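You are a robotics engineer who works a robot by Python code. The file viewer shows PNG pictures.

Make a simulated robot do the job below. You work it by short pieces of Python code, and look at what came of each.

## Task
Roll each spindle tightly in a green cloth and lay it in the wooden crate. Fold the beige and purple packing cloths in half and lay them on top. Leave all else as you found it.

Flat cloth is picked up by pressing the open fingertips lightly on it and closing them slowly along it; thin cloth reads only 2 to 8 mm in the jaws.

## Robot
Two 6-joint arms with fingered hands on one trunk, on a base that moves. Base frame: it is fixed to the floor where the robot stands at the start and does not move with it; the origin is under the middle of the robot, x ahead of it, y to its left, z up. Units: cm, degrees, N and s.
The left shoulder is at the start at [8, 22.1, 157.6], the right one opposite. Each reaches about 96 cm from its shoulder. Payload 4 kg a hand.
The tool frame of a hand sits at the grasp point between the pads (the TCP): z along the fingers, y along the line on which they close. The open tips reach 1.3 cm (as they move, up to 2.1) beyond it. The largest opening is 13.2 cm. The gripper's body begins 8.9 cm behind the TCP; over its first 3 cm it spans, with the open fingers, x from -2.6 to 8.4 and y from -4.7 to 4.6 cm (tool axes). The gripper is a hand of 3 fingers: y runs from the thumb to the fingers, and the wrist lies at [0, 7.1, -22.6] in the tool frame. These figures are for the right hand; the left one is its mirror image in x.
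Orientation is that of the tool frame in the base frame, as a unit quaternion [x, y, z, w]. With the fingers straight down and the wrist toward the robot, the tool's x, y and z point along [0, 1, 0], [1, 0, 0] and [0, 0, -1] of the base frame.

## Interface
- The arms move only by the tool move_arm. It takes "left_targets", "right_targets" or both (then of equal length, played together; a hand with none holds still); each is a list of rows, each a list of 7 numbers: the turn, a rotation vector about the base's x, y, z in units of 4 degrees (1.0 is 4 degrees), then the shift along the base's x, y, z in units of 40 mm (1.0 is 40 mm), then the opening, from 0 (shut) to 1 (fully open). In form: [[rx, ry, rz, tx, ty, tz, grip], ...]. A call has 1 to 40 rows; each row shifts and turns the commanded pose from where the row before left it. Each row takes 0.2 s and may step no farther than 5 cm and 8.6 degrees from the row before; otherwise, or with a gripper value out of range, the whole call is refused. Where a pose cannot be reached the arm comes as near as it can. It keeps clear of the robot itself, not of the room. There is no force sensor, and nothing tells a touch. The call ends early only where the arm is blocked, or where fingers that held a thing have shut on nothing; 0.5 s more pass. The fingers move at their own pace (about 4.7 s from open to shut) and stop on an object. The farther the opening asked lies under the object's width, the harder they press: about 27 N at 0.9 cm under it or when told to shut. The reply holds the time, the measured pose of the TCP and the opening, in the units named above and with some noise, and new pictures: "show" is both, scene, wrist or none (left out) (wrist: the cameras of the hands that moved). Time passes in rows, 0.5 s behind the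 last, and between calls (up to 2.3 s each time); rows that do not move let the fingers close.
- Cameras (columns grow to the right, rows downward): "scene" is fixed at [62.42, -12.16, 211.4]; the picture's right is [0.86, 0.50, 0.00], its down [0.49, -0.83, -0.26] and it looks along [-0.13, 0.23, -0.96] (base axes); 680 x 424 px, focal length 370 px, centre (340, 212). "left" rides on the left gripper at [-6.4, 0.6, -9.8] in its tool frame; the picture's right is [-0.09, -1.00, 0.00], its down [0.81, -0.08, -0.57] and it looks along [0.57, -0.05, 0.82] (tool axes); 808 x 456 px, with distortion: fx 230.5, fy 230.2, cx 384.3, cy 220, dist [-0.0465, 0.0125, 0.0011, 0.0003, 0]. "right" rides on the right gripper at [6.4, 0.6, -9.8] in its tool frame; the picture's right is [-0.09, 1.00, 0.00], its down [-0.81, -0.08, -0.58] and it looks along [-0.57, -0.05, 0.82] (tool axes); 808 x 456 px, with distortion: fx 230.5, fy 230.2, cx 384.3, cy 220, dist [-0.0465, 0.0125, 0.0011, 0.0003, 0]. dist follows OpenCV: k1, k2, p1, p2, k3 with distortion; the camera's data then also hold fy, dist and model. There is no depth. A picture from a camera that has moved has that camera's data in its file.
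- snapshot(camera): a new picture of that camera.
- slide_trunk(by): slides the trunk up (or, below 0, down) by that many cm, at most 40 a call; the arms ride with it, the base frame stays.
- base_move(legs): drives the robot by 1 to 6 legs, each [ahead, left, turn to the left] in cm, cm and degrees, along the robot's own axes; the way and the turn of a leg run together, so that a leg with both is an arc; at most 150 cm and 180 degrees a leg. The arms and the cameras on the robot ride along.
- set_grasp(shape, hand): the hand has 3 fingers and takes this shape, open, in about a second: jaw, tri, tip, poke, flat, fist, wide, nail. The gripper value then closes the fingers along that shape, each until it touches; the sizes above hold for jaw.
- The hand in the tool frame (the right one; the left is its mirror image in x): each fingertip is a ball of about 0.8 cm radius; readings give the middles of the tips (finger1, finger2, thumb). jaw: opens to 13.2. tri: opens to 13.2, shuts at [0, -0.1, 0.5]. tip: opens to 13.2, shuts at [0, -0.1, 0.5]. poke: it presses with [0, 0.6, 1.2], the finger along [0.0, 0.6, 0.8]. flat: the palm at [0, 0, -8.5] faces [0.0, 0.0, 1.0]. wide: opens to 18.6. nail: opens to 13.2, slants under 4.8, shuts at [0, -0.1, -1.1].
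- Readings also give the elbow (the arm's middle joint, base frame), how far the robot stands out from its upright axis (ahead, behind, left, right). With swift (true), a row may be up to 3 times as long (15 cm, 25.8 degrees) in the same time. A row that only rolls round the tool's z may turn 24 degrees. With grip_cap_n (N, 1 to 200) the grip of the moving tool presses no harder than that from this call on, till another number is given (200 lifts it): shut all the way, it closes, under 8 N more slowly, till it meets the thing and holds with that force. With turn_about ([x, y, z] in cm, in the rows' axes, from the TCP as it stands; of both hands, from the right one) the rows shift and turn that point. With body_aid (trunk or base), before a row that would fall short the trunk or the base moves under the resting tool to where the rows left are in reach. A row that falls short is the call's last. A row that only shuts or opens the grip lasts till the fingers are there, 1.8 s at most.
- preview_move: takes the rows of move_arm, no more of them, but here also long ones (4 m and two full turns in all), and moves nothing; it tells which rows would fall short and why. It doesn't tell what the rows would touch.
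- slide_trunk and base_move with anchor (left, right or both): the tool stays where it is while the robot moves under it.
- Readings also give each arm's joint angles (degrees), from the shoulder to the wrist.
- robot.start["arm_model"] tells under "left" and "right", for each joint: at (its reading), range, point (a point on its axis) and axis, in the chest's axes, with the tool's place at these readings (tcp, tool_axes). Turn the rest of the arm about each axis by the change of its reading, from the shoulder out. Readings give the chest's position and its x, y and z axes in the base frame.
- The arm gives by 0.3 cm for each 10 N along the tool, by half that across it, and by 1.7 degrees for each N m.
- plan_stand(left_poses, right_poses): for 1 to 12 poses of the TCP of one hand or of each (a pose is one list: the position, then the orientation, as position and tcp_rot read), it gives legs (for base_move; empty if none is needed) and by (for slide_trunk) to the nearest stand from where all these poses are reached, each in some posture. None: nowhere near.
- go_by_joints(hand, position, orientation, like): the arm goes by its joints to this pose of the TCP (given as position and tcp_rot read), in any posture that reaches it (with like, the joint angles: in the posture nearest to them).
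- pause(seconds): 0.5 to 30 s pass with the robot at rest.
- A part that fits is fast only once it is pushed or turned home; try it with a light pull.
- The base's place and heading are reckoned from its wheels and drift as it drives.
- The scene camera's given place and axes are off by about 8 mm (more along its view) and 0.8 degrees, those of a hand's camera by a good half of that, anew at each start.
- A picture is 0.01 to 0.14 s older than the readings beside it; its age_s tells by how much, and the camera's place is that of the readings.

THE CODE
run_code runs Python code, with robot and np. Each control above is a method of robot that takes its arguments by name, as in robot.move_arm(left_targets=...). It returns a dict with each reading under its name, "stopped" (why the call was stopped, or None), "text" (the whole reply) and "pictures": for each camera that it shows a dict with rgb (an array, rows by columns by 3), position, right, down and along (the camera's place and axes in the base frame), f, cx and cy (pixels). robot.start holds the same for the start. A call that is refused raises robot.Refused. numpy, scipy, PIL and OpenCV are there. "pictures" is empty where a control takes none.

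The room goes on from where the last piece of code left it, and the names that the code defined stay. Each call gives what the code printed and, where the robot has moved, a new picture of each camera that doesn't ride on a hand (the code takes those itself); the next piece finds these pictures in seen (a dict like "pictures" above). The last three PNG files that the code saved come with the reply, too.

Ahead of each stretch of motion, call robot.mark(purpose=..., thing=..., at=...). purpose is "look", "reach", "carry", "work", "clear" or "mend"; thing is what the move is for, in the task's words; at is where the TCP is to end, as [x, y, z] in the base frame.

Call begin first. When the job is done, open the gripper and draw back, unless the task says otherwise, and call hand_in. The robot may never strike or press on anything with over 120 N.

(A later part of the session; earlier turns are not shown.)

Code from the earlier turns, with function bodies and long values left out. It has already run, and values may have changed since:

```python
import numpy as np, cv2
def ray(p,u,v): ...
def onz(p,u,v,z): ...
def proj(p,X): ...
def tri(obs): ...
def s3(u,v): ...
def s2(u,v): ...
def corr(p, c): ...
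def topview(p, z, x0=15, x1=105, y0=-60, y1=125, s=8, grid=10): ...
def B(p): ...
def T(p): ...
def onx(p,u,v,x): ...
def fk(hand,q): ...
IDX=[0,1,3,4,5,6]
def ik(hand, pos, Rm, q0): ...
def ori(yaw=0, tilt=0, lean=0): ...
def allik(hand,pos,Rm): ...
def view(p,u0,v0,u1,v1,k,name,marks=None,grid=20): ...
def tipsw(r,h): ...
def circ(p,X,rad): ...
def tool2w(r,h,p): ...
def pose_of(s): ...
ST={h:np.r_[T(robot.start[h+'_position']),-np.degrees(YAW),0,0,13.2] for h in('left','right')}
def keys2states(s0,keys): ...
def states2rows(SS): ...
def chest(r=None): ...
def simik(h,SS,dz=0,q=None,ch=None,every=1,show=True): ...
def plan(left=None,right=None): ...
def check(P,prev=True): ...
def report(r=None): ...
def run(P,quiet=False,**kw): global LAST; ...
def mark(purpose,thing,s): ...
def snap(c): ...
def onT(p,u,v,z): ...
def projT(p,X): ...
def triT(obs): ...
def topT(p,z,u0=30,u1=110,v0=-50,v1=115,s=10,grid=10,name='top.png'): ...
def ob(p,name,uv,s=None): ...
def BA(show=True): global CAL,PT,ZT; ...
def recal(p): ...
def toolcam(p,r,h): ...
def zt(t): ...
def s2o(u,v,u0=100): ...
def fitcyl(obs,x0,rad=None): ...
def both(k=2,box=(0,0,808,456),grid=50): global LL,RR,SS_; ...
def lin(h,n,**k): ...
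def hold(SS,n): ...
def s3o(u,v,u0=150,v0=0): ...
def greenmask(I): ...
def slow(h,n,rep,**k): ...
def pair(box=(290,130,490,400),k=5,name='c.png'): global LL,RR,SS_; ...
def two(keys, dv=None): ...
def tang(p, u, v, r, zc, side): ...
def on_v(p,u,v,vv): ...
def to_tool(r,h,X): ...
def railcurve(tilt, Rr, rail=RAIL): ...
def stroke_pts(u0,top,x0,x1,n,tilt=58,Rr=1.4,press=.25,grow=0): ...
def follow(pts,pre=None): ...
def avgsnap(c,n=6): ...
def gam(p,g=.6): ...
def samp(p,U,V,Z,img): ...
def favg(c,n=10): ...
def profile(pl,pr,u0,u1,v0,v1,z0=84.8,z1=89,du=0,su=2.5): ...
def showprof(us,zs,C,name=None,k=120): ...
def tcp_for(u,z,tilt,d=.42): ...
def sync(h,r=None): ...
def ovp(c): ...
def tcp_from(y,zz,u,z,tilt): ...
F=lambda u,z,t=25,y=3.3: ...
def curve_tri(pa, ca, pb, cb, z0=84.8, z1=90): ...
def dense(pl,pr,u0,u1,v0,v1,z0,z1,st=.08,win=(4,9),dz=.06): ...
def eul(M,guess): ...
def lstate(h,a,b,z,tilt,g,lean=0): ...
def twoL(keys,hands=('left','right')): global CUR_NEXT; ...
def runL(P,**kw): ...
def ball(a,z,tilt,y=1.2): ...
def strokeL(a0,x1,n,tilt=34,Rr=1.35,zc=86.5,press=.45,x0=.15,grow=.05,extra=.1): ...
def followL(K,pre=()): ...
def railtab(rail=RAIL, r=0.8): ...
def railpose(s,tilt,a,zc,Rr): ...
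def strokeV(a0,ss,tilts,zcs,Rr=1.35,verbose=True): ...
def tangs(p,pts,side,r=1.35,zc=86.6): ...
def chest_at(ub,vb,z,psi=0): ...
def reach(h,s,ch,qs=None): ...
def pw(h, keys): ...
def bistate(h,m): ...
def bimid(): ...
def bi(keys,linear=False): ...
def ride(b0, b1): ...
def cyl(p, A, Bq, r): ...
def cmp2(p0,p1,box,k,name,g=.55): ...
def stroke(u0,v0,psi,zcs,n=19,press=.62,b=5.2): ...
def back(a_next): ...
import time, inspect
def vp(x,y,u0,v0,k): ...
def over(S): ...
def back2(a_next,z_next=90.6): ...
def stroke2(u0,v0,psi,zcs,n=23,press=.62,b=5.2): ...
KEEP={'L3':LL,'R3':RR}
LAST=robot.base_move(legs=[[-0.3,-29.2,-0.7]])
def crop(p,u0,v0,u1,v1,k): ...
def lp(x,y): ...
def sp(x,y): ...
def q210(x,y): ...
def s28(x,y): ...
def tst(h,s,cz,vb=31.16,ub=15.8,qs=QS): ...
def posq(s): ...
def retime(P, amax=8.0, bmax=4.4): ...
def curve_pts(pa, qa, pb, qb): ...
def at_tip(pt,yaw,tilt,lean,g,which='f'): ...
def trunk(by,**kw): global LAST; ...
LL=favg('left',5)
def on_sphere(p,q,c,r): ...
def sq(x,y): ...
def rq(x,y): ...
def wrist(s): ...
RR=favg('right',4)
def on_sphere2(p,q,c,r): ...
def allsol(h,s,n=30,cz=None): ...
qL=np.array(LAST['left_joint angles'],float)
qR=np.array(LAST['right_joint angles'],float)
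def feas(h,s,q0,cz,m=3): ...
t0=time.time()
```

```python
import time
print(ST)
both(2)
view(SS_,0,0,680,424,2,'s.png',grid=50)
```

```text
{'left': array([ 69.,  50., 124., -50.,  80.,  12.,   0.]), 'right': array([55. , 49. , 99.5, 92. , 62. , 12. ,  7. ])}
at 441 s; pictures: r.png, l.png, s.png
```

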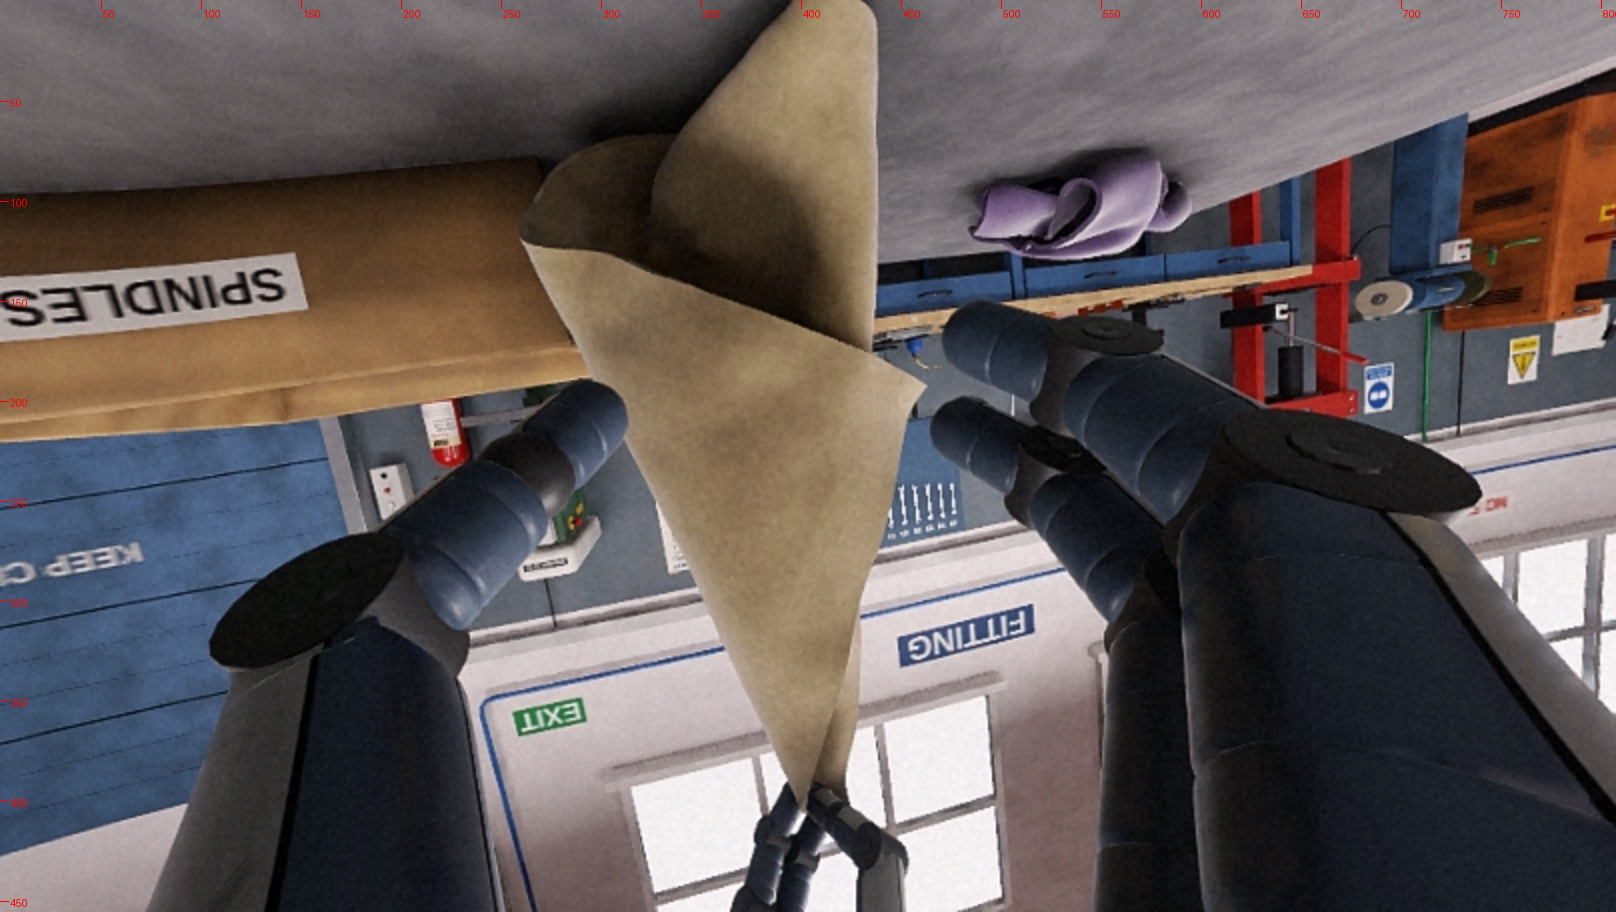

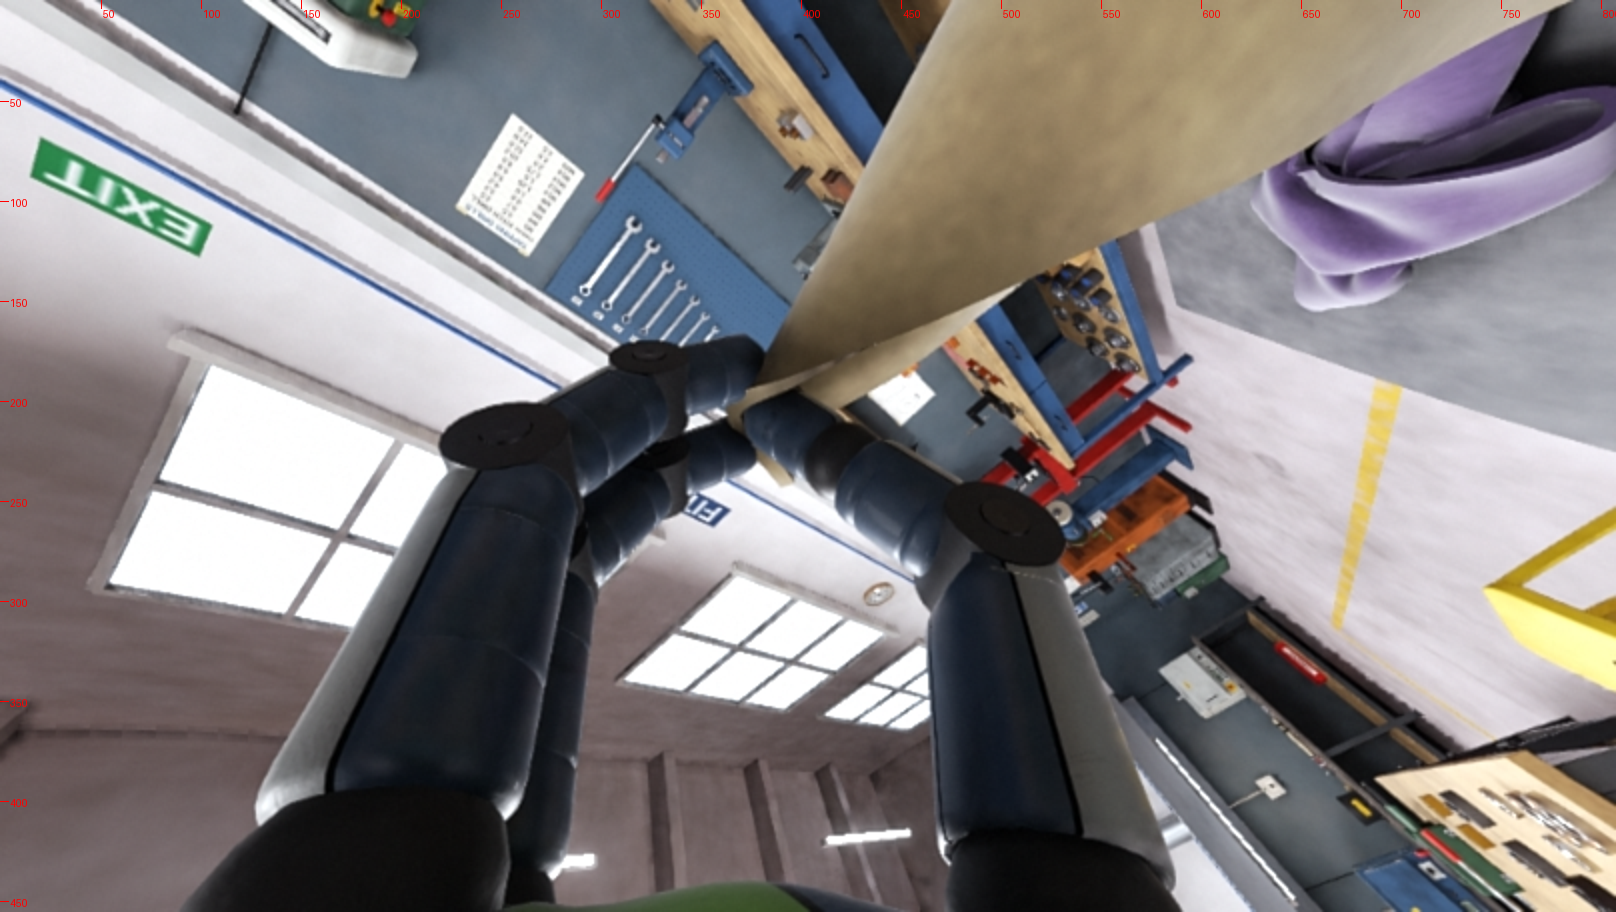

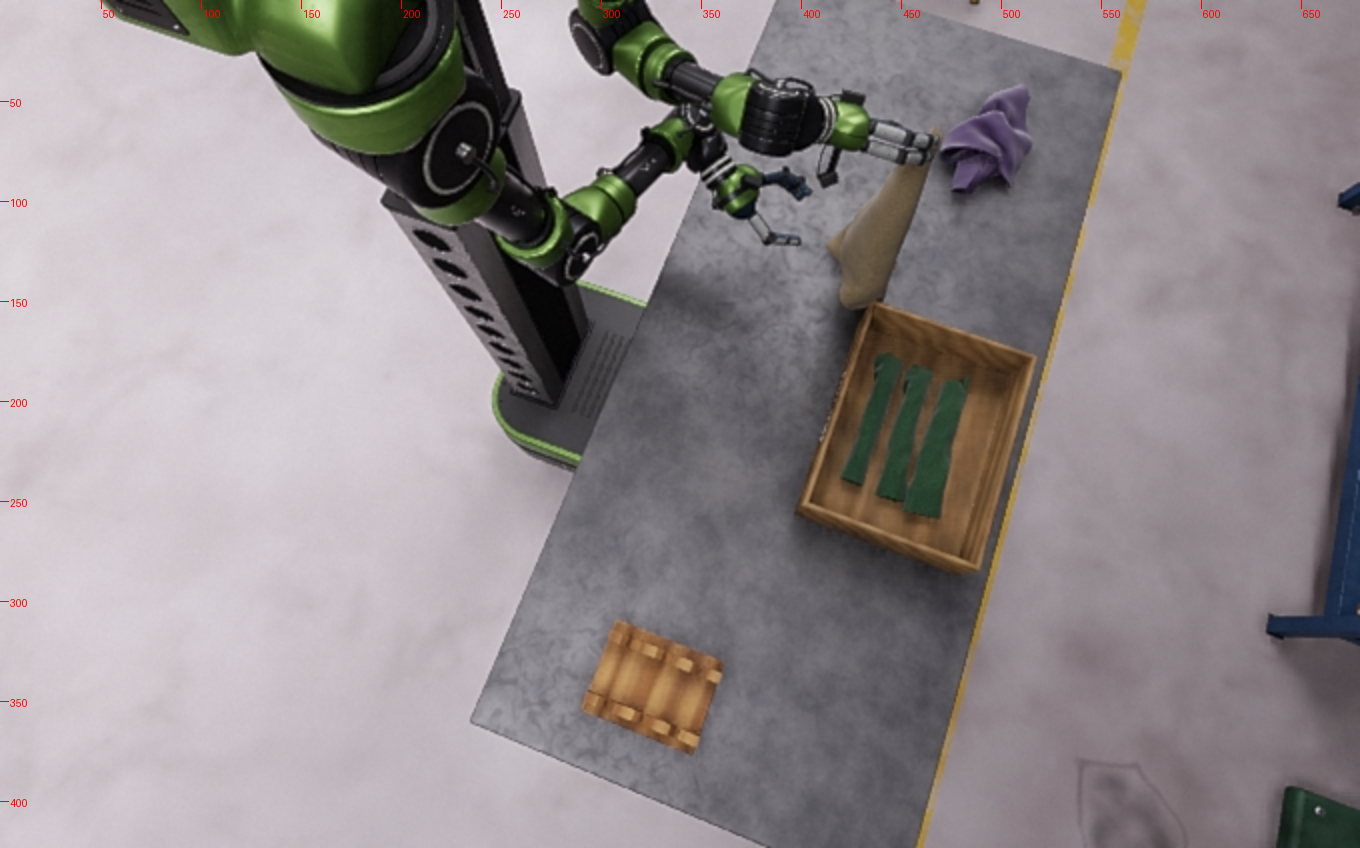

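```python
for zz in (125,127,129):
    P=retime(plan(left=[(12,dict(z=zz,tilt=112,lean=45))]))
    print(zz,check(P,True))
for zz in (100,102,104):
  for ln in (-12,-6,0):
    print(zz,ln,allsol('right',np.array([60.7,49.3,zz,90,55,ln]),n=8))
print(LAST['left_elbow'],LAST['right_elbow'],LAST['left_joint angles'],LAST['right_joint angles'])
```

```text
left 12 rows, max turn 5.7, max shift 0.1
left ik err max 0.00 at 12 min [ -36.  -11.   99.  -75. -108.   -4.] max [-28.   3. 126. -56. -92.  48.] step [1. 2. 4. 3. 2. 6.] end [ -36.    3.   99.  -75. -108.   48.]
left hand would fall short: row 8, 9, 10 (row 8: the arm would meet the other arm; short by 0.1 cm and 5.0 degrees; another posture of the arm reaches the last pose; with body_aid the robot looks for a place from which the rows are in reach)
left fingertips at the last pose, as now bent (base frame): [[61.8, 59.6, 124.9], [60.0, 60.5, 126.2], [60.3, 60.4, 124.6]]
125 True
left 12 rows, max turn 5.7, max shift 0.4
left ik err max 0.00 at 12 min [ -36.  -11.  101.  -76. -109.   -4.] max [-28.   4. 126. -56. -92.  45.] step [1. 2. 3. 3. 2. 6.] end [ -36.    4.  101.  -76. -109.   45.]
every row is in reach
left fingertips at the last pose, as now bent (base frame): [[61.8, 59.6, 127.0], [60.0, 60.5, 128.3], [60.3, 60.4, 126.6]]
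127 True
left 12 rows, max turn 5.7, max shift 0.6
left ik err max 0.00 at 12 min [ -36.  -11.  104.  -77. -109.   -4.] max [-28.   4. 126. -56. -92.  41.] step [1. 2. 3. 3. 2. 6.] end [ -36.    4.  104.  -77. -109.   41.]
every row is in reach
left fingertips at the last pose, as now bent (base frame): [[61.8, 59.6, 129.0], [60.0, 60.5, 130.3], [60.3, 60.4, 128.6]]
129 True
100 -12 0.16
100 -6 [array([ -68.,   30.,   39.,  -56., -107.,    6.])]
100 0 [array([ -68.,   24.,   51.,  -57., -104.,    1.])]
102 -12 [array([ -68.,   36.,   31.,  -55., -112.,    8.])]
102 -6 [array([ -68.,   28.,   47.,  -57., -110.,    1.])]
102 0 [array([ -68.,   22.,   57.,  -58., -106.,   -3.])]
104 -12 0.17
104 -6 [array([ -68.,   26.,   53.,  -59., -112.,   -3.])]
104 0 [array([ -68.,   21.,   62.,  -59., -108.,   -7.])]
[11.5, 57.7, 121.0] [23.1, 23.6, 122.3] [-28.2, -11.5, 0.0, 126.8, -56.1, -92.2, -3.9] [-76.0, 10.7, 0.0, 65.3, -62.7, -99.6, 4.4]
at 441 s; pictures: scene
```

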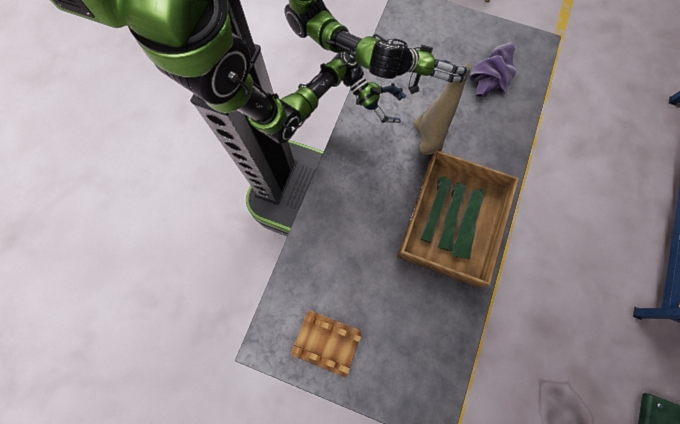

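```python
for zz in (127,129,131):
    L=keys2states(ST['left'],[(12,dict(z=zz,tilt=112,lean=45))])
    Rr=keys2states(ST['right'],[(12,dict()),(8,dict(u=60.7,v=49.3,z=zz-24,yaw=90,tilt=55,lean=-5))])
    P=plan(left=L,right=Rr)
    print(zz,check(P,True))
```

```text
left 20 rows, max turn 5.7, max shift 0.4
left ik err max 0.00 at 12 min [ -36.  -11.  101.  -76. -109.   -4.] max [-28.   4. 126. -56. -92.  45.] step [1. 2. 3. 3. 2. 6.] end [ -36.    4.  101.  -76. -109.   45.]
right 20 rows, max turn 3.4, max shift 1.2
right ik err max 0.00 at 13 min [ -76.   11.   52.  -63. -111.   -2.] max [-68.  26.  65. -58. -99.   4.] step [1. 3. 3. 1. 2. 1.] end [ -68.   26.   52.  -58. -111.   -2.]
right hand would fall short: row 14, 15, 16, 17, 18, 19 (row 14: the arm would meet the other arm; short by 0.6 cm and 2.0 degrees; no clear posture reaches the last pose from here; it does with the base 0.0 cm ahead and 10.0 to the left; it does with the tool turned by [9.0, 1.0, 12.0] degrees about the base axes; with body_aid the robot looks for a place from which the rows are in reach)
left fingertips at the last pose, as now bent (base frame): [[61.8, 59.6, 127.0], [60.0, 60.5, 128.3], [60.3, 60.4, 126.6]]
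right fingertips at the last pose, as now bent (base frame): [[51.7, 62.2, 101.4], [53.1, 62.4, 103.4], [53.0, 53.6, 102.9]]
127 True
left 20 rows, max turn 5.7, max shift 0.6
left ik err max 0.00 at 12 min [ -36.  -11.  104.  -77. -109.   -4.] max [-28.   4. 126. -56. -92.  41.] step [1. 2. 3. 3. 2. 6.] end [ -36.    4.  104.  -77. -109.   41.]
right 20 rows, max turn 3.4, max shift 1.5
right ik err max 0.00 at 19 min [ -76.   11.   57.  -63. -113.   -6.] max [-68.  25.  65. -60. -99.   4.] step [1. 3. 2. 1. 3. 2.] end [ -68.   25.   57.  -60. -113.   -6.]
right hand would fall short: row 14, 15, 16, 17, 18, 19, 20 (row 14: the arm would meet the other arm; short by 0.3 cm and 1.0 degrees; no clear posture reaches the last pose from here; it does with the base 0.0 cm ahead and 10.0 to the left; it does with the tool turned by [7.0, -10.0, 9.0] degrees about the base axes; with body_aid the robot looks for a place from which the rows are in reach)
left fingertips at the last pose, as now bent (base frame): [[61.8, 59.6, 129.0], [60.0, 60.5, 130.3], [60.3, 60.4, 128.6]]
right fingertips at the last pose, as now bent (base frame): [[51.7, 62.2, 103.4], [53.1, 62.4, 105.4], [53.0, 53.6, 104.9]]
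129 True
left 20 rows, max turn 5.7, max shift 0.9
left ik err max 0.00 at 12 min [ -36.  -11.  107.  -78. -110.   -4.] max [-28.   5. 126. -56. -92.  38.] step [1. 2. 3. 3. 2. 5.] end [ -36.    5.  107.  -78. -110.   38.]
right 20 rows, max turn 3.4, max shift 1.7
right ik err max 0.00 at 20 min [ -76.   11.   62.  -63. -115.   -9.] max [-68.  24.  66. -61. -99.   4.] step [1. 2. 1. 1. 3. 3.] end [ -68.   24.   62.  -61. -115.   -9.]
right hand would fall short: row 15, 16, 17, 18, 19, 20 (row 15: the arm would meet the other arm; short by 1.5 cm and 3.0 degrees; no clear posture reaches the last pose from here; it does with the base -7.1 cm ahead and 7.1 to the left; it does with the tool turned by [14.0, -19.0, 18.0] degrees about the base axes; with body_aid the robot looks for a place from which the rows are in reach)
left fingertips at the last pose, as now bent (base frame): [[61.8, 59.6, 131.0], [60.0, 60.5, 132.3], [60.3, 60.4, 130.6]]
right fingertips at the last pose, as now bent (base frame): [[51.7, 62.2, 105.4], [53.1, 62.4, 107.4], [53.0, 53.6, 106.9]]
131 True
at 441 s; pictures: scene
```

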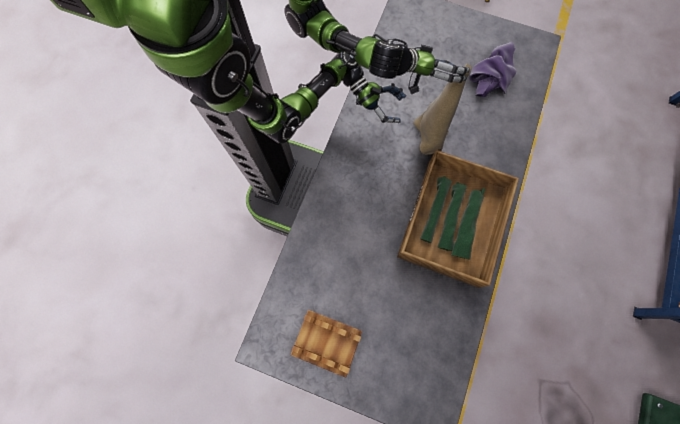

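```python
import re,io,contextlib
def prev(P):
    r=robot.preview_move(**{h+'_targets':states2rows(SS)[:40] for h,SS in P.items()})
    return [l for l in r['text'].split('\n') if 'fall short' in l or 'in reach' in l]
for (lu,lv,lz) in [(69,50,136),(65,48,138),(65,46,140),(62,44,140)]:
    print('left',lu,lv,lz,allsol('left',np.array([lu,lv,lz,-50,80,12]),n=6))
    c1=np.array([lu-7.5,lv+5.9,lz-24.3])
    for yaw,tilt,lean in [(-15,130,20),(-25,140,15),(-30,150,10)]:
        s=np.r_[c1+[0.9,-1.8,0.7],yaw,tilt,lean]
        print('   ',s.round(1),wrist(np.r_[s,1]),allsol('right',s,n=6))
```

```text
left 69 50 136 [array([ -28.,   -0.,  139.,  -59., -105.,  -24.]), array([-28.,  -0., 139., 121., 105., 156.])]
    [ 62.4  54.1 112.4 -15.  130.   20. ] [ 42.2  44.6 104.4] [array([ -62.,   10.,   55., -115.,  -42.,  124.]), array([-62.,  10.,  55.,  65.,  42., -56.])]
    [ 62.4  54.1 112.4 -25.  140.   15. ] [ 43.9  45.4 100.4] [array([-60.,  21.,  29.,  40.,  56., -25.])]
    [ 62.4  54.1 112.4 -30.  150.   10. ] [46.3 46.7 96.7] 2.07
left 65 48 138 [array([ -36.,   -1.,  144.,  -66., -111.,  -26.]), array([-36.,  -1., 144., 114., 111., 154.])]
    [ 58.4  52.1 114.4 -15.  130.   20. ] [ 38.2  42.6 106.4] [array([-66.,   2.,  69.,  74.,  44., -66.]), array([ -66.,    2.,   69., -106.,  -44.,  114.])]
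    [ 58.4  52.1 114.4 -25.  140.   15. ] [ 39.9  43.4 102.4] [array([-64.,   9.,  53.,  50.,  51., -37.])]
    [ 58.4  52.1 114.4 -30.  150.   10. ] [42.3 44.7 98.7] [array([-62.,  23.,  22.,  34.,  71., -17.])]
left 65 46 140 [array([ -39.,    4.,  143.,  -70., -115.,  -29.]), array([-39.,   4., 143., 110., 115., 151.])]
    [ 58.4  50.1 116.4 -15.  130.   20. ] [ 38.2  40.6 108.4] [array([-65.,  -2.,  77.,  77.,  42., -71.]), array([ -65.,   -2.,   77., -103.,  -42.,  109.])]
    [ 58.4  50.1 116.4 -25.  140.   15. ] [ 39.9  41.4 104.4] [array([-63.,   3.,  64.,  52.,  46., -42.])]
    [ 58.4  50.1 116.4 -30.  150.   10. ] [ 42.3  42.7 100.7] [array([-60.,  12.,  45.,  36.,  61., -24.])]
left 62 44 140 0.86
    [ 55.4  48.1 116.4 -15.  130.   20. ] [ 35.2  38.6 108.4] [array([-68.,  -7.,  82.,  79.,  45., -73.]), array([ -68.,   -7.,   82., -101.,  -45.,  107.])]
    [ 55.4  48.1 116.4 -25.  140.   15. ] [ 36.9  39.4 104.4] [array([-66.,  -2.,  70.,  56.,  48., -45.])]
    [ 55.4  48.1 116.4 -30.  150.   10. ] [ 39.3  40.7 100.7] [array([-63.,   6.,  53.,  39.,  60., -27.])]
at 441 s; pictures: none, as the robot has not moved
```

```python
L=keys2states(ST['left'],[(18,dict(u=68,v=49,z=137))])
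Rr=keys2states(ST['right'],[(9,dict(u=53,v=49,z=103,yaw=36,tilt=97,lean=16,g=6)),(9,dict(u=54.5,v=50.5,z=107,yaw=-20,tilt=133,lean=18,g=5))])
P=retime(plan(left=L,right=Rr));print(check(P,False),prev(P))
print([wrist(s).tolist() for s in P['right'][::3]])
# further: grasp and spread (simulation only)
L2=keys2states(L[-1],[(4,dict()),(7,dict(u=64,v=49,z=134,yaw=-35,tilt=80,lean=5)),(7,dict(u=56,v=44,z=127,yaw=0,tilt=75,lean=-10))])
R2=keys2states(Rr[-1],[(4,dict(u=61.4,v=53.1,z=113.4)),(7,dict(u=52,v=38,z=117,yaw=-10,tilt=100,lean=30)),(7,dict(u=56,v=19,z=127,yaw=0,tilt=70,lean=40))])
for h,a,b in(('left',L,L2),('right',Rr,R2)):
    q=simik(h,a);simik(h,b,q=q)
PP={'left':np.vstack([P['left'],L2[1:5]]),'right':np.vstack([P['right'],R2[1:5]])};print(len(PP['left']),prev(PP))
PP={'left':np.vstack([L[::2],L2[1:]]),'right':np.vstack([Rr[::2],R2[1:]])};print(len(PP['left']),prev(PP))
```

```text
left 19 rows, max turn 0.0, max shift 1.0
left ik err max 0.00 at 2 min [ -31.  -11.  126.  -61. -107.  -25.] max [-28.   1. 140. -56. -92.  -4.] step [0. 1. 1. 0. 1. 2.] end [ -31.    1.  140.  -61. -107.  -25.]
right 19 rows, max turn 7.7, max shift 0.6
right ik err max 0.00 at 11 min [ -80.    4.   43. -123.  -99.    4.] max [-70.  11.  65. -61. -56. 142.] step [ 2.  1.  3.  9.  4. 10.] end [ -70.    8.   43. -123.  -56.  142.]
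True ['every row is in reach']
[[34.1, 51.2, 110.4], [33.0, 50.9, 109.8], [31.0, 49.4, 108.4], [29.7, 47.2, 106.3], [30.0, 44.9, 103.7], [32.1, 42.7, 100.3], [34.5, 41.3, 97.9]]
left ik err max 0.00 at 2 min [ -31.  -11.  126.  -61. -107.  -25.] max [-28.   1. 140. -56. -92.  -4.] step [0. 1. 1. 1. 1. 2.] end [ -31.    1.  140.  -61. -107.  -25.]
left ik err max 3.46 at 17 min [ -33.  -35.  140.  -61. -107.  -25.] max [-29.   1. 147. -13. -72.  21.] step [2. 5. 2. 7. 8. 8.] end [-29. -35. 147. -13. -72.  21.]
right ik err max 0.00 at 10 min [ -81.    4.   43. -123.  -99.    4.] max [-70.  11.  65. -61. -56. 142.] step [ 2.  1.  4.  9.  5. 11.] end [ -70.    8.   43. -123.  -56.  142.]
right ik err max 0.60 at 18 min [ -70.  -39.   43. -123. -109.  -33.] max [ 17.   9. 147.  38. -37. 142.] step [18.  7. 11. 21. 18. 24.] end [  17.  -22.  147.   38. -109.  -33.]
24 ['every row is in reach']
28 ['left hand would fall short: row 19, 20, 21, 22, 23, 24, 25, 26, 27 (row 19: joint 3 at its end (1 is at the shoulder); short by 0.4 cm and 1.0 degrees; no clear posture reaches the last pose from here; it does with the base -7.1 cm ahead and 7.1 to the left; it does with the tool turned by [8.0, 1.0, 29.0] degrees about the base axes; with body_aid the robot looks for a place from which the rows are in reach)', 'right hand would fall short: row 25, 26, 27 (row 25: joint 3 at its end (1 is at the shoulder); short by 2.2 cm and 3.0 degrees; no clear posture reaches the last pose from here; it does with the base -10.0 cm ahead and 0.0 to the left; it does with the tool turned by [11.0, -6.0, 8.0] degrees about the base axes; with body_aid the robot looks for a place from which the rows are in reach)']
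at 441 s; pictures: scene
```

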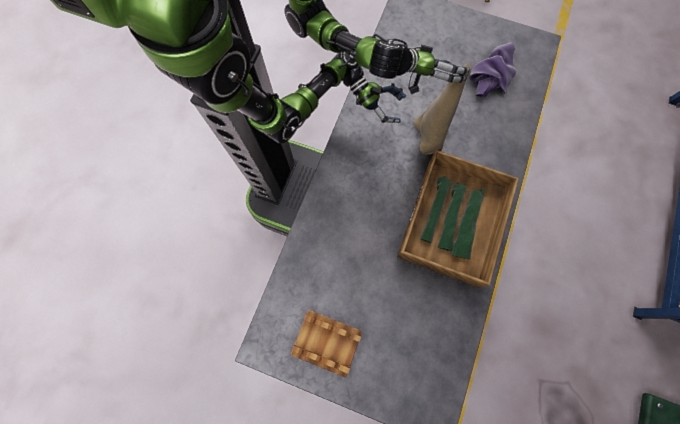

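```python
mark('reach','beige packing cloth, second corner',P['right'][-1])
run(P,grip_cap_n=15)
KEEP['H4']=RR
both(2)
view(SS_,300,0,560,200,5,'s.png',grid=50)
```

```text
left cmd [ 68.  49. 137. -50.  80.  12.   0.] off [-0.    0.05 -0.06] [-0.1  0.1 -0.2] w 0.43 tips [[-1.22, 0.69, 0.32], [1.13, 0.7, 0.38], [-0.07, -0.51, 0.11]] q [-31.2, 0.2, 140.8, -61.6, -107.6, -24.9]
right cmd [ 54.5  50.5 107.  -20.  133.   18.    5. ] off [-0.09 -0.08 -0.16] [-0.3 -0.   0.3] w 5.07 tips [[1.17, 3.36, 0.5], [-1.2, 3.28, 0.59], [-0.05, -3.55, 0.39]] q [-70.8, 8.0, 43.6, -122.5, -56.5, 141.4]
t 446.3 chest [10.91, 33.52, 158.46] base [10.54, 33.18, 9.3]
at 446 s; pictures: scene, r.png, l.png, s.png
```

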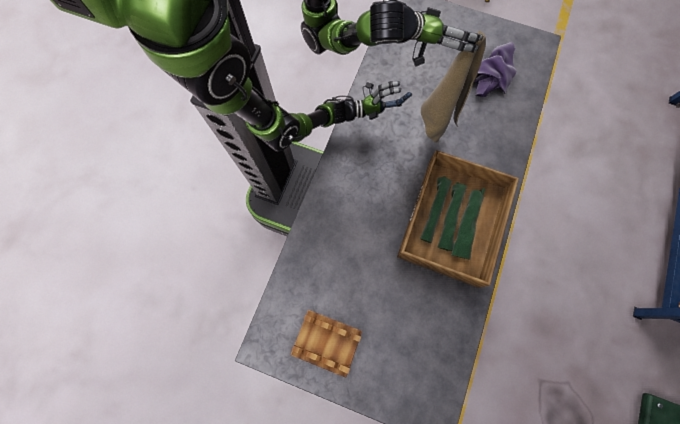

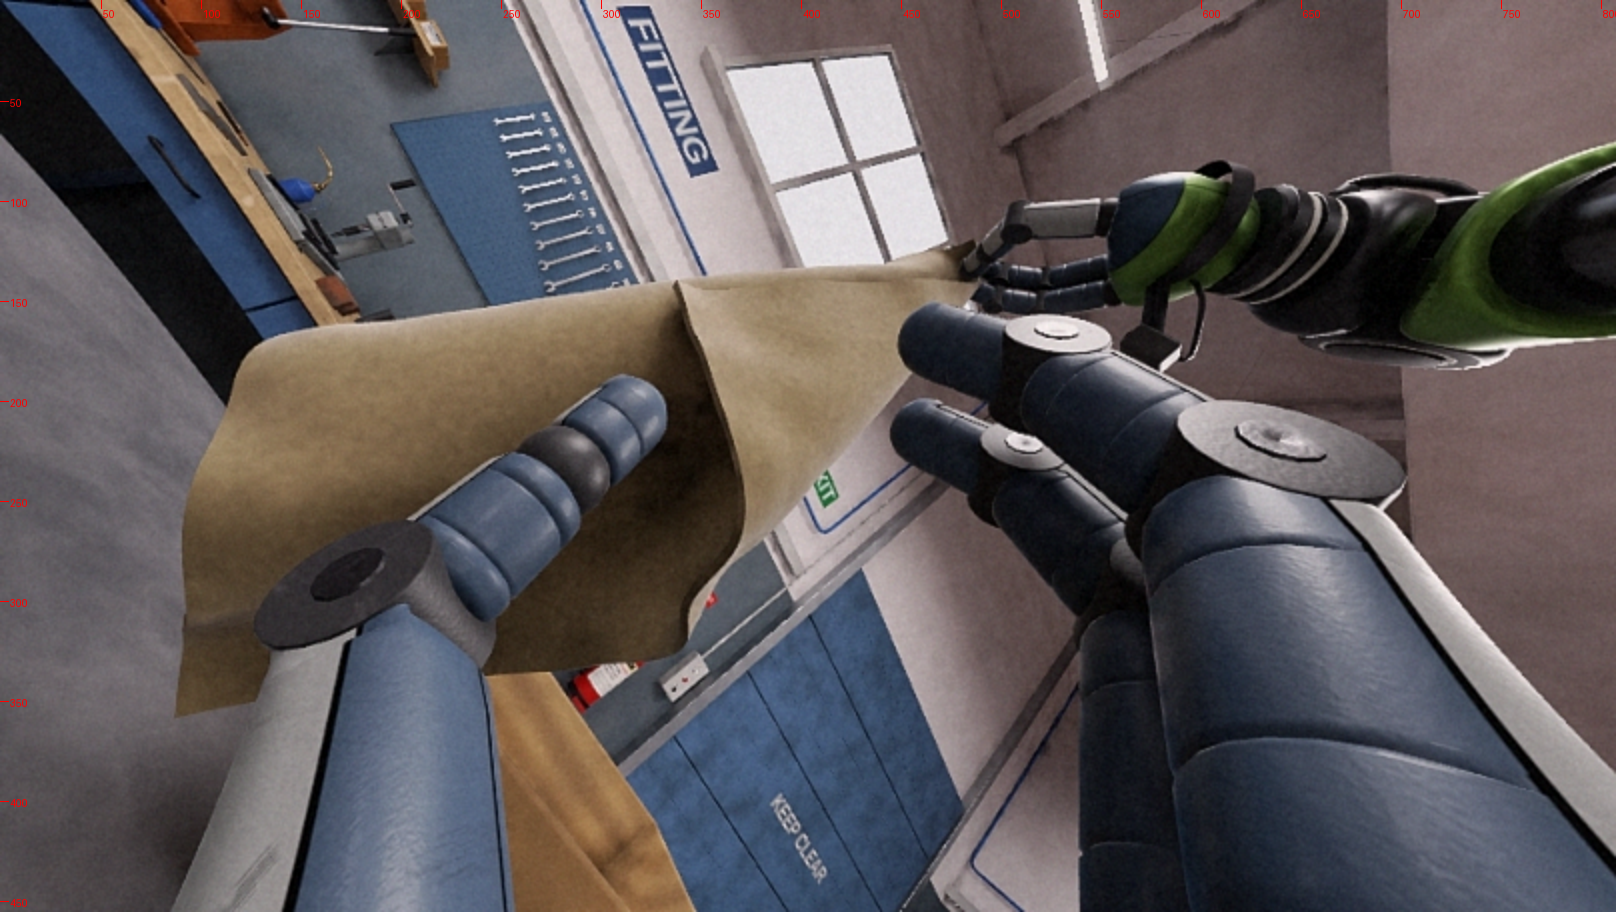

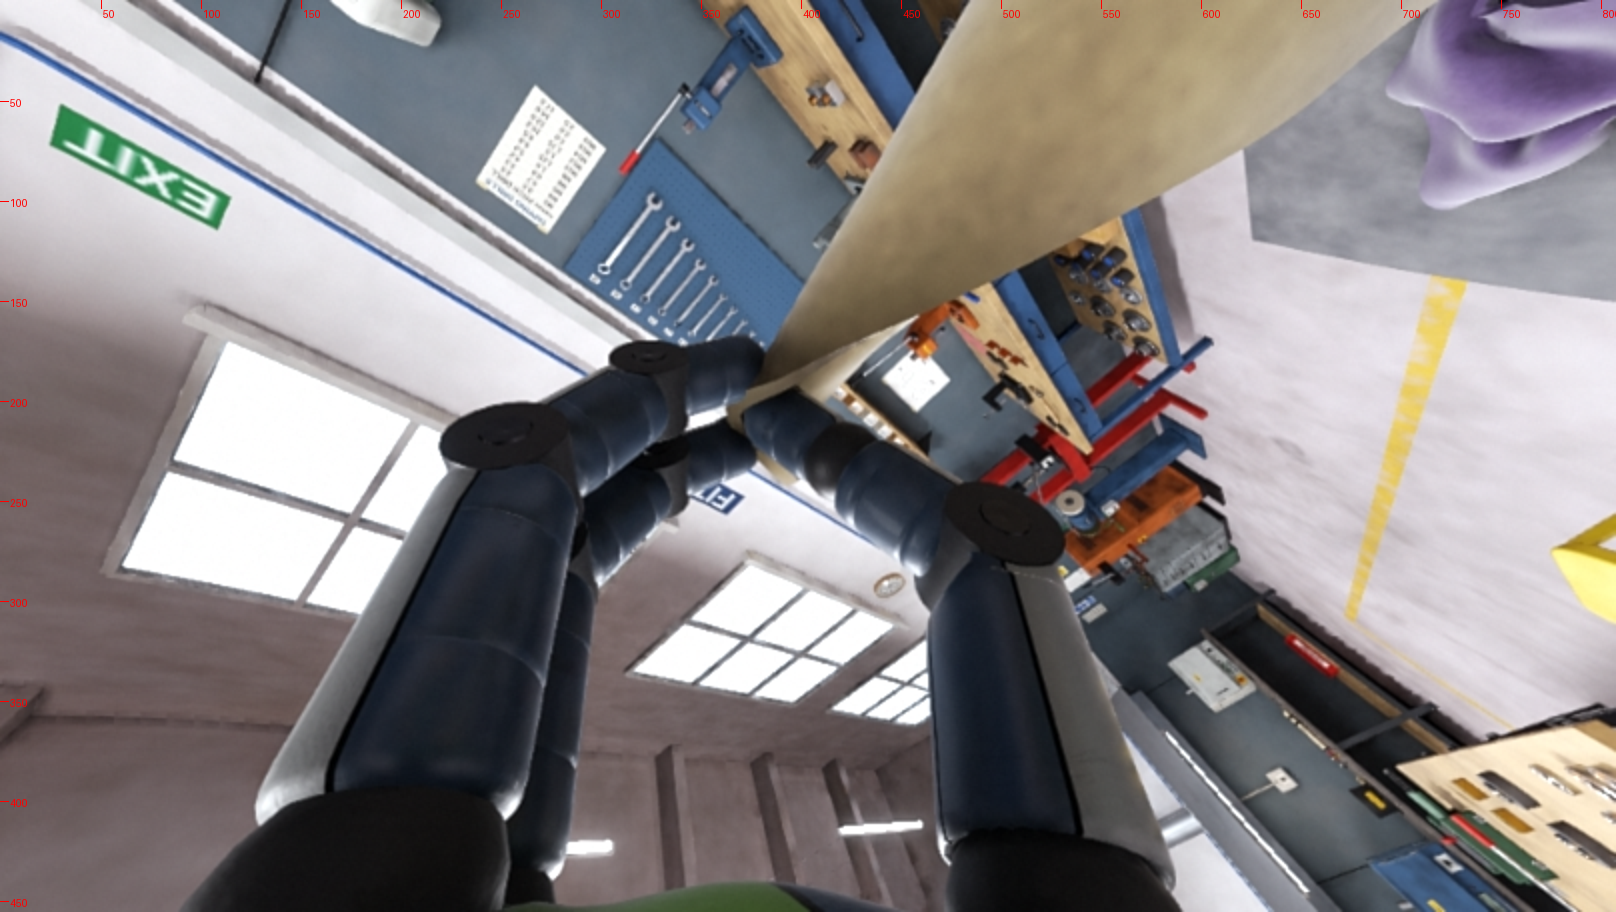

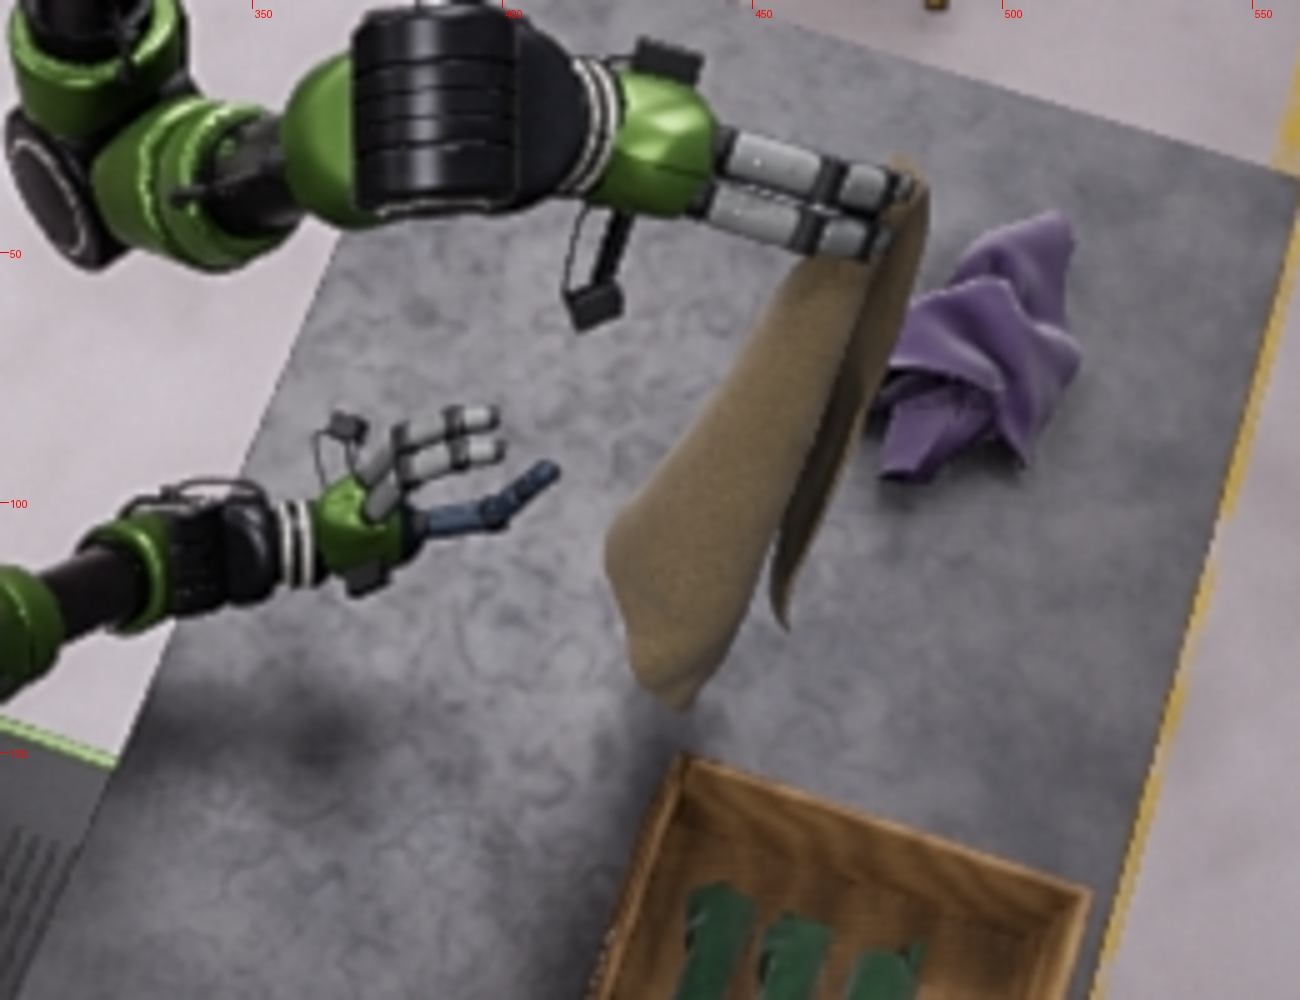

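```python
KEEP['H5']=RR;KEEP['H5s']=SS_
c0=np.array([68,49,137.])
q=s2(678,282)
o,d=ray(RR,*q);o=T(o);d=T(d);print(o.round(1),d.round(3))
for t in range(12,26,1):
    X=o+t*d;print(t,X.round(1),round(np.linalg.norm(X-c0),1),projT(SS_,X).round(1),projT(LL,X).round(0))
o3,d3=ray(KEEP['H4'],*s2(927,387));o3=T(o3)+[-1,-1,13];d3=T(d3)
A_=np.stack([d,-d3],1);tt=np.linalg.lstsq(A_,o3-o,rcond=None)[0];print(tt,o+tt[0]*d,o3+tt[1]*d3)
view(RR,280,110,520,350,5,'r.png',grid=20)
view(SS_,390,60,490,160,10,'s.png',grid=10)
```

```text
[ 46.2  52.4 101.6] [0.884 0.135 0.447]
12 [ 56.8  54.  106.9] 32.5 [[412.8  82.5]] [[-1000. -1000.]]
13 [ 57.7  54.2 107.4] 31.8 [[415.8  82.2]] [[-1000. -1000.]]
14 [ 58.6  54.3 107.8] 31.1 [[418.8  81.9]] [[-1000. -1000.]]
15 [ 59.5  54.4 108.3] 30.5 [[421.9  81.6]] [[-1000. -1000.]]
16 [ 60.3  54.6 108.7] 29.8 [[425.   81.3]] [[-1000. -1000.]]
17 [ 61.2  54.7 109.2] 29.2 [[428.1  81. ]] [[-1000. -1000.]]
18 [ 62.1  54.8 109.6] 28.6 [[431.2  80.7]] [[-1000. -1000.]]
19 [ 63.  55. 110.] 28.1 [[434.4  80.3]] [[-1000. -1000.]]
20 [ 63.9  55.1 110.5] 27.5 [[437.6  80. ]] [[-1000. -1000.]]
21 [ 64.8  55.2 110.9] 27.0 [[440.8  79.7]] [[-1000. -1000.]]
22 [ 65.6  55.4 111.4] 26.5 [[444.1  79.4]] [[-1000. -1000.]]
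23 [ 66.5  55.5 111.8] 26.0 [[447.3  79.1]] [[-1000. -1000.]]
24 [ 67.4  55.6 112.3] 25.6 [[450.6  78.8]] [[-1000. -1000.]]
25 [ 68.3  55.8 112.7] 25.2 [[454.   78.4]] [[-1000. -1000.]]
[22.0817203  23.27263518] [ 65.71759167  55.37656887 111.42272683] [ 64.67706812  57.13020499 112.95350627]
at 446 s; pictures: r.png, s.png
```

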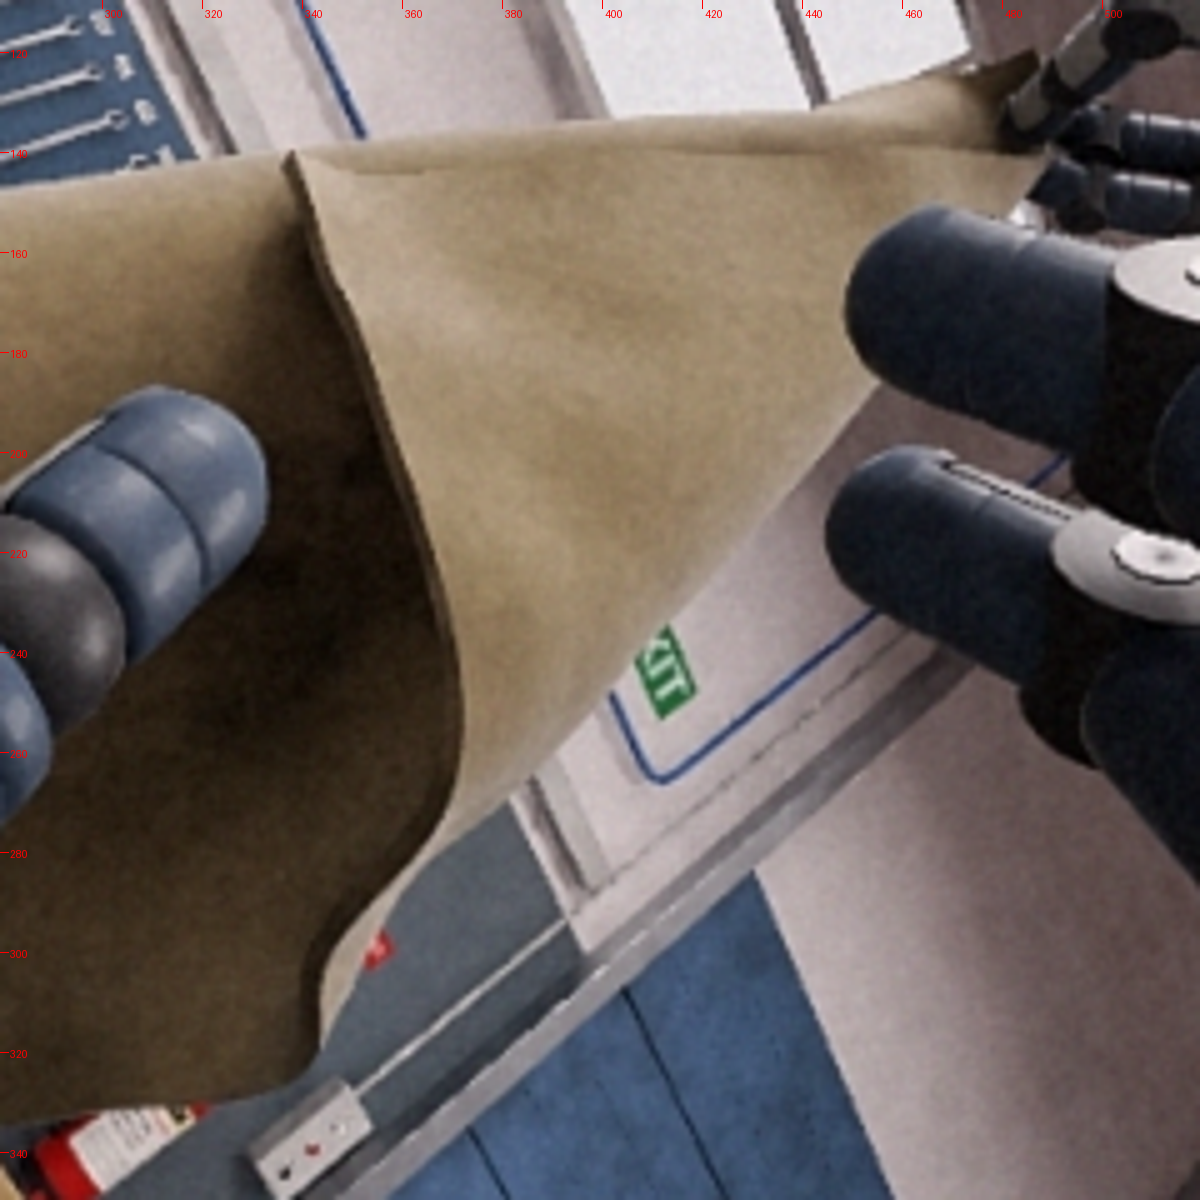

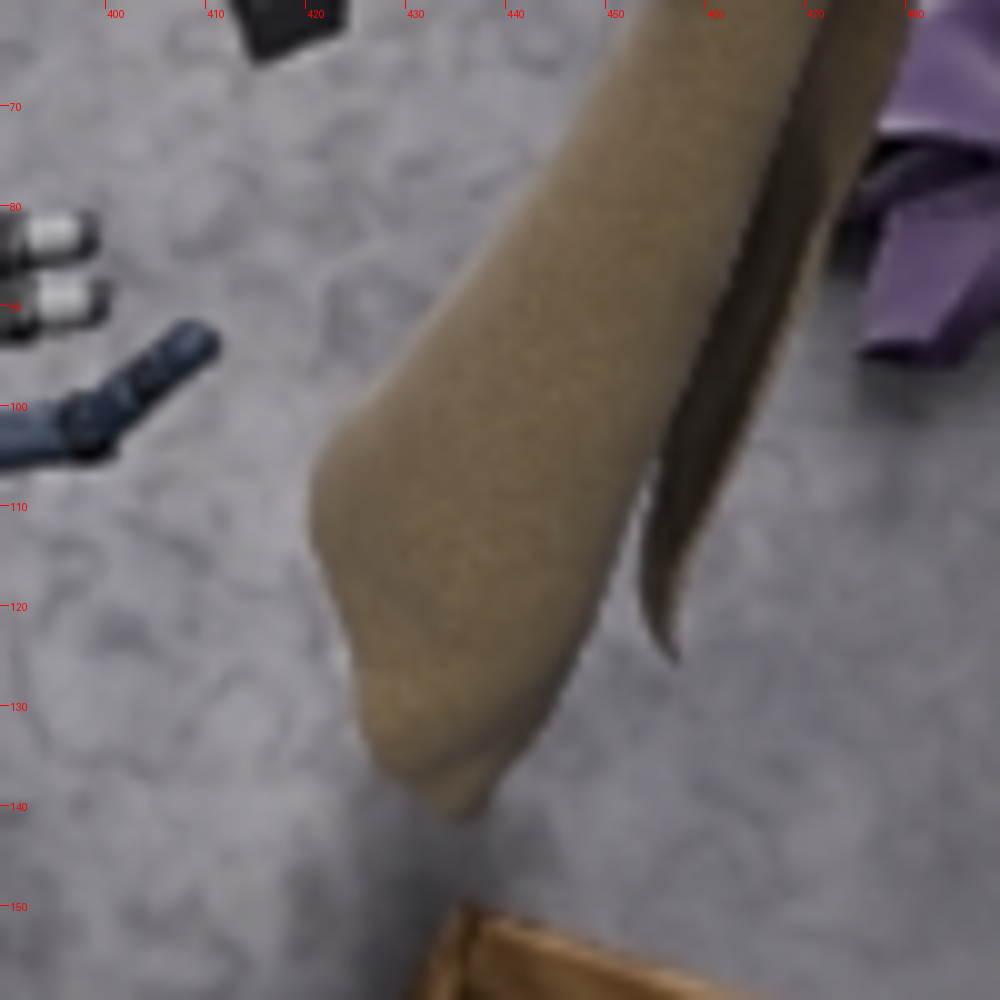

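```python
from scipy.optimize import brentq
pts=[(290,155),(310,230),(345,300),(380,410),(420,530),(455,650),(460,760),(435,840),(380,890),(325,960),(318,1050),(280,1085)]
pts=[vp(x,y,280,110,5) for x,y in pts]
def hem3d(p,pts,c0,r0):
    out=[];s=0
    def pt(q,r):
        o,d=ray(p,*q);o=T(o);d=T(d);b=d@(o-c0);D=b*b-((o-c0)@(o-c0)-r*r)
        return o+(-b-np.sqrt(max(D,0)))*d
    X=pt(pts[0],r0);out.append((0,X))
    for q in pts[1:]:
        ds=1
        for _ in range(60):
            Y=pt(q,np.hypot(r0,s+ds));ds=.5*ds+.5*np.linalg.norm(Y-X)
        s+=ds;X=Y;out.append((s,X))
    return out
for r0 in (25.5,26.3,27):
    print(r0)
    for s,X in hem3d(RR,pts,c0,r0): print('  %.1f'%s,X.round(1),projT(SS_,X).round(0))
```

```text
25.5
  0.0 [ 67.9  55.8 112.4] [[452.  79.]]
  1.6 [ 67.7  54.3 112. ] [[450.  83.]]
  3.4 [ 66.7  52.7 111.6] [[445.  87.]]
  5.7 [ 66.1  50.6 111. ] [[441.  93.]]
  8.1 [ 65.5  48.3 110.4] [[436. 100.]]
  10.5 [ 65.   46.1 109.7] [[432. 106.]]
  12.7 [ 65.5  44.1 109.1] [[431. 114.]]
  14.8 [ 66.6  42.5 108.3] [[432. 120.]]
  17.3 [ 69.   41.2 107.4] [[437. 128.]]
  19.1 [ 69.3  40.5 105.8] [[436. 132.]]
  21.6 [ 67.2  40.1 104.4] [[429. 133.]]
  23.2 [ 66.2  40.6 103.4] [[425. 132.]]
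26.3
  0.0 [ 66.2  55.5 111.6] [[446.  79.]]
  1.4 [ 66.1  54.1 111.2] [[444.  83.]]
  3.0 [ 65.4  52.7 110.9] [[440.  87.]]
  5.1 [ 65.   50.7 110.4] [[437.  93.]]
  7.4 [ 64.5  48.6 109.9] [[433.  99.]]
  9.6 [ 64.2  46.4 109.4] [[429. 105.]]
  11.8 [ 64.7  44.4 108.7] [[428. 112.]]
  13.8 [ 65.8  42.9 108. ] [[430. 119.]]
  16.0 [ 67.4  42.  107. ] [[433. 124.]]
  18.7 [ 69.3  40.5 105.8] [[436. 132.]]
  21.2 [ 67.2  40.1 104.4] [[429. 133.]]
  601.3 [-440.3  339.3   56.5] [[-100. -389.]]
27
  0.0 [ 64.9  55.3 110.9] [[441.  80.]]
  1.3 [ 64.8  54.  110.6] [[440.  84.]]
  2.8 [ 64.2  52.7 110.4] [[436.  87.]]
  4.8 [ 63.9  50.8 109.9] [[433.  92.]]
  6.9 [ 63.6  48.7 109.5] [[430.  98.]]
  9.0 [ 63.3  46.7 109. ] [[427. 104.]]
  11.1 [ 63.8  44.8 108.4] [[426. 111.]]
  13.0 [ 64.9  43.3 107.7] [[427. 117.]]
  15.1 [ 66.6  42.4 106.8] [[431. 123.]]
  18.1 [ 69.3  40.5 105.8] [[436. 132.]]
  521.6 [-371.1  296.9   44.6] [[ -43. -313.]]
  905.1 [-705.6  495.7   32. ] [[-189. -477.]]
at 446 s; pictures: none, as the robot has not moved
```

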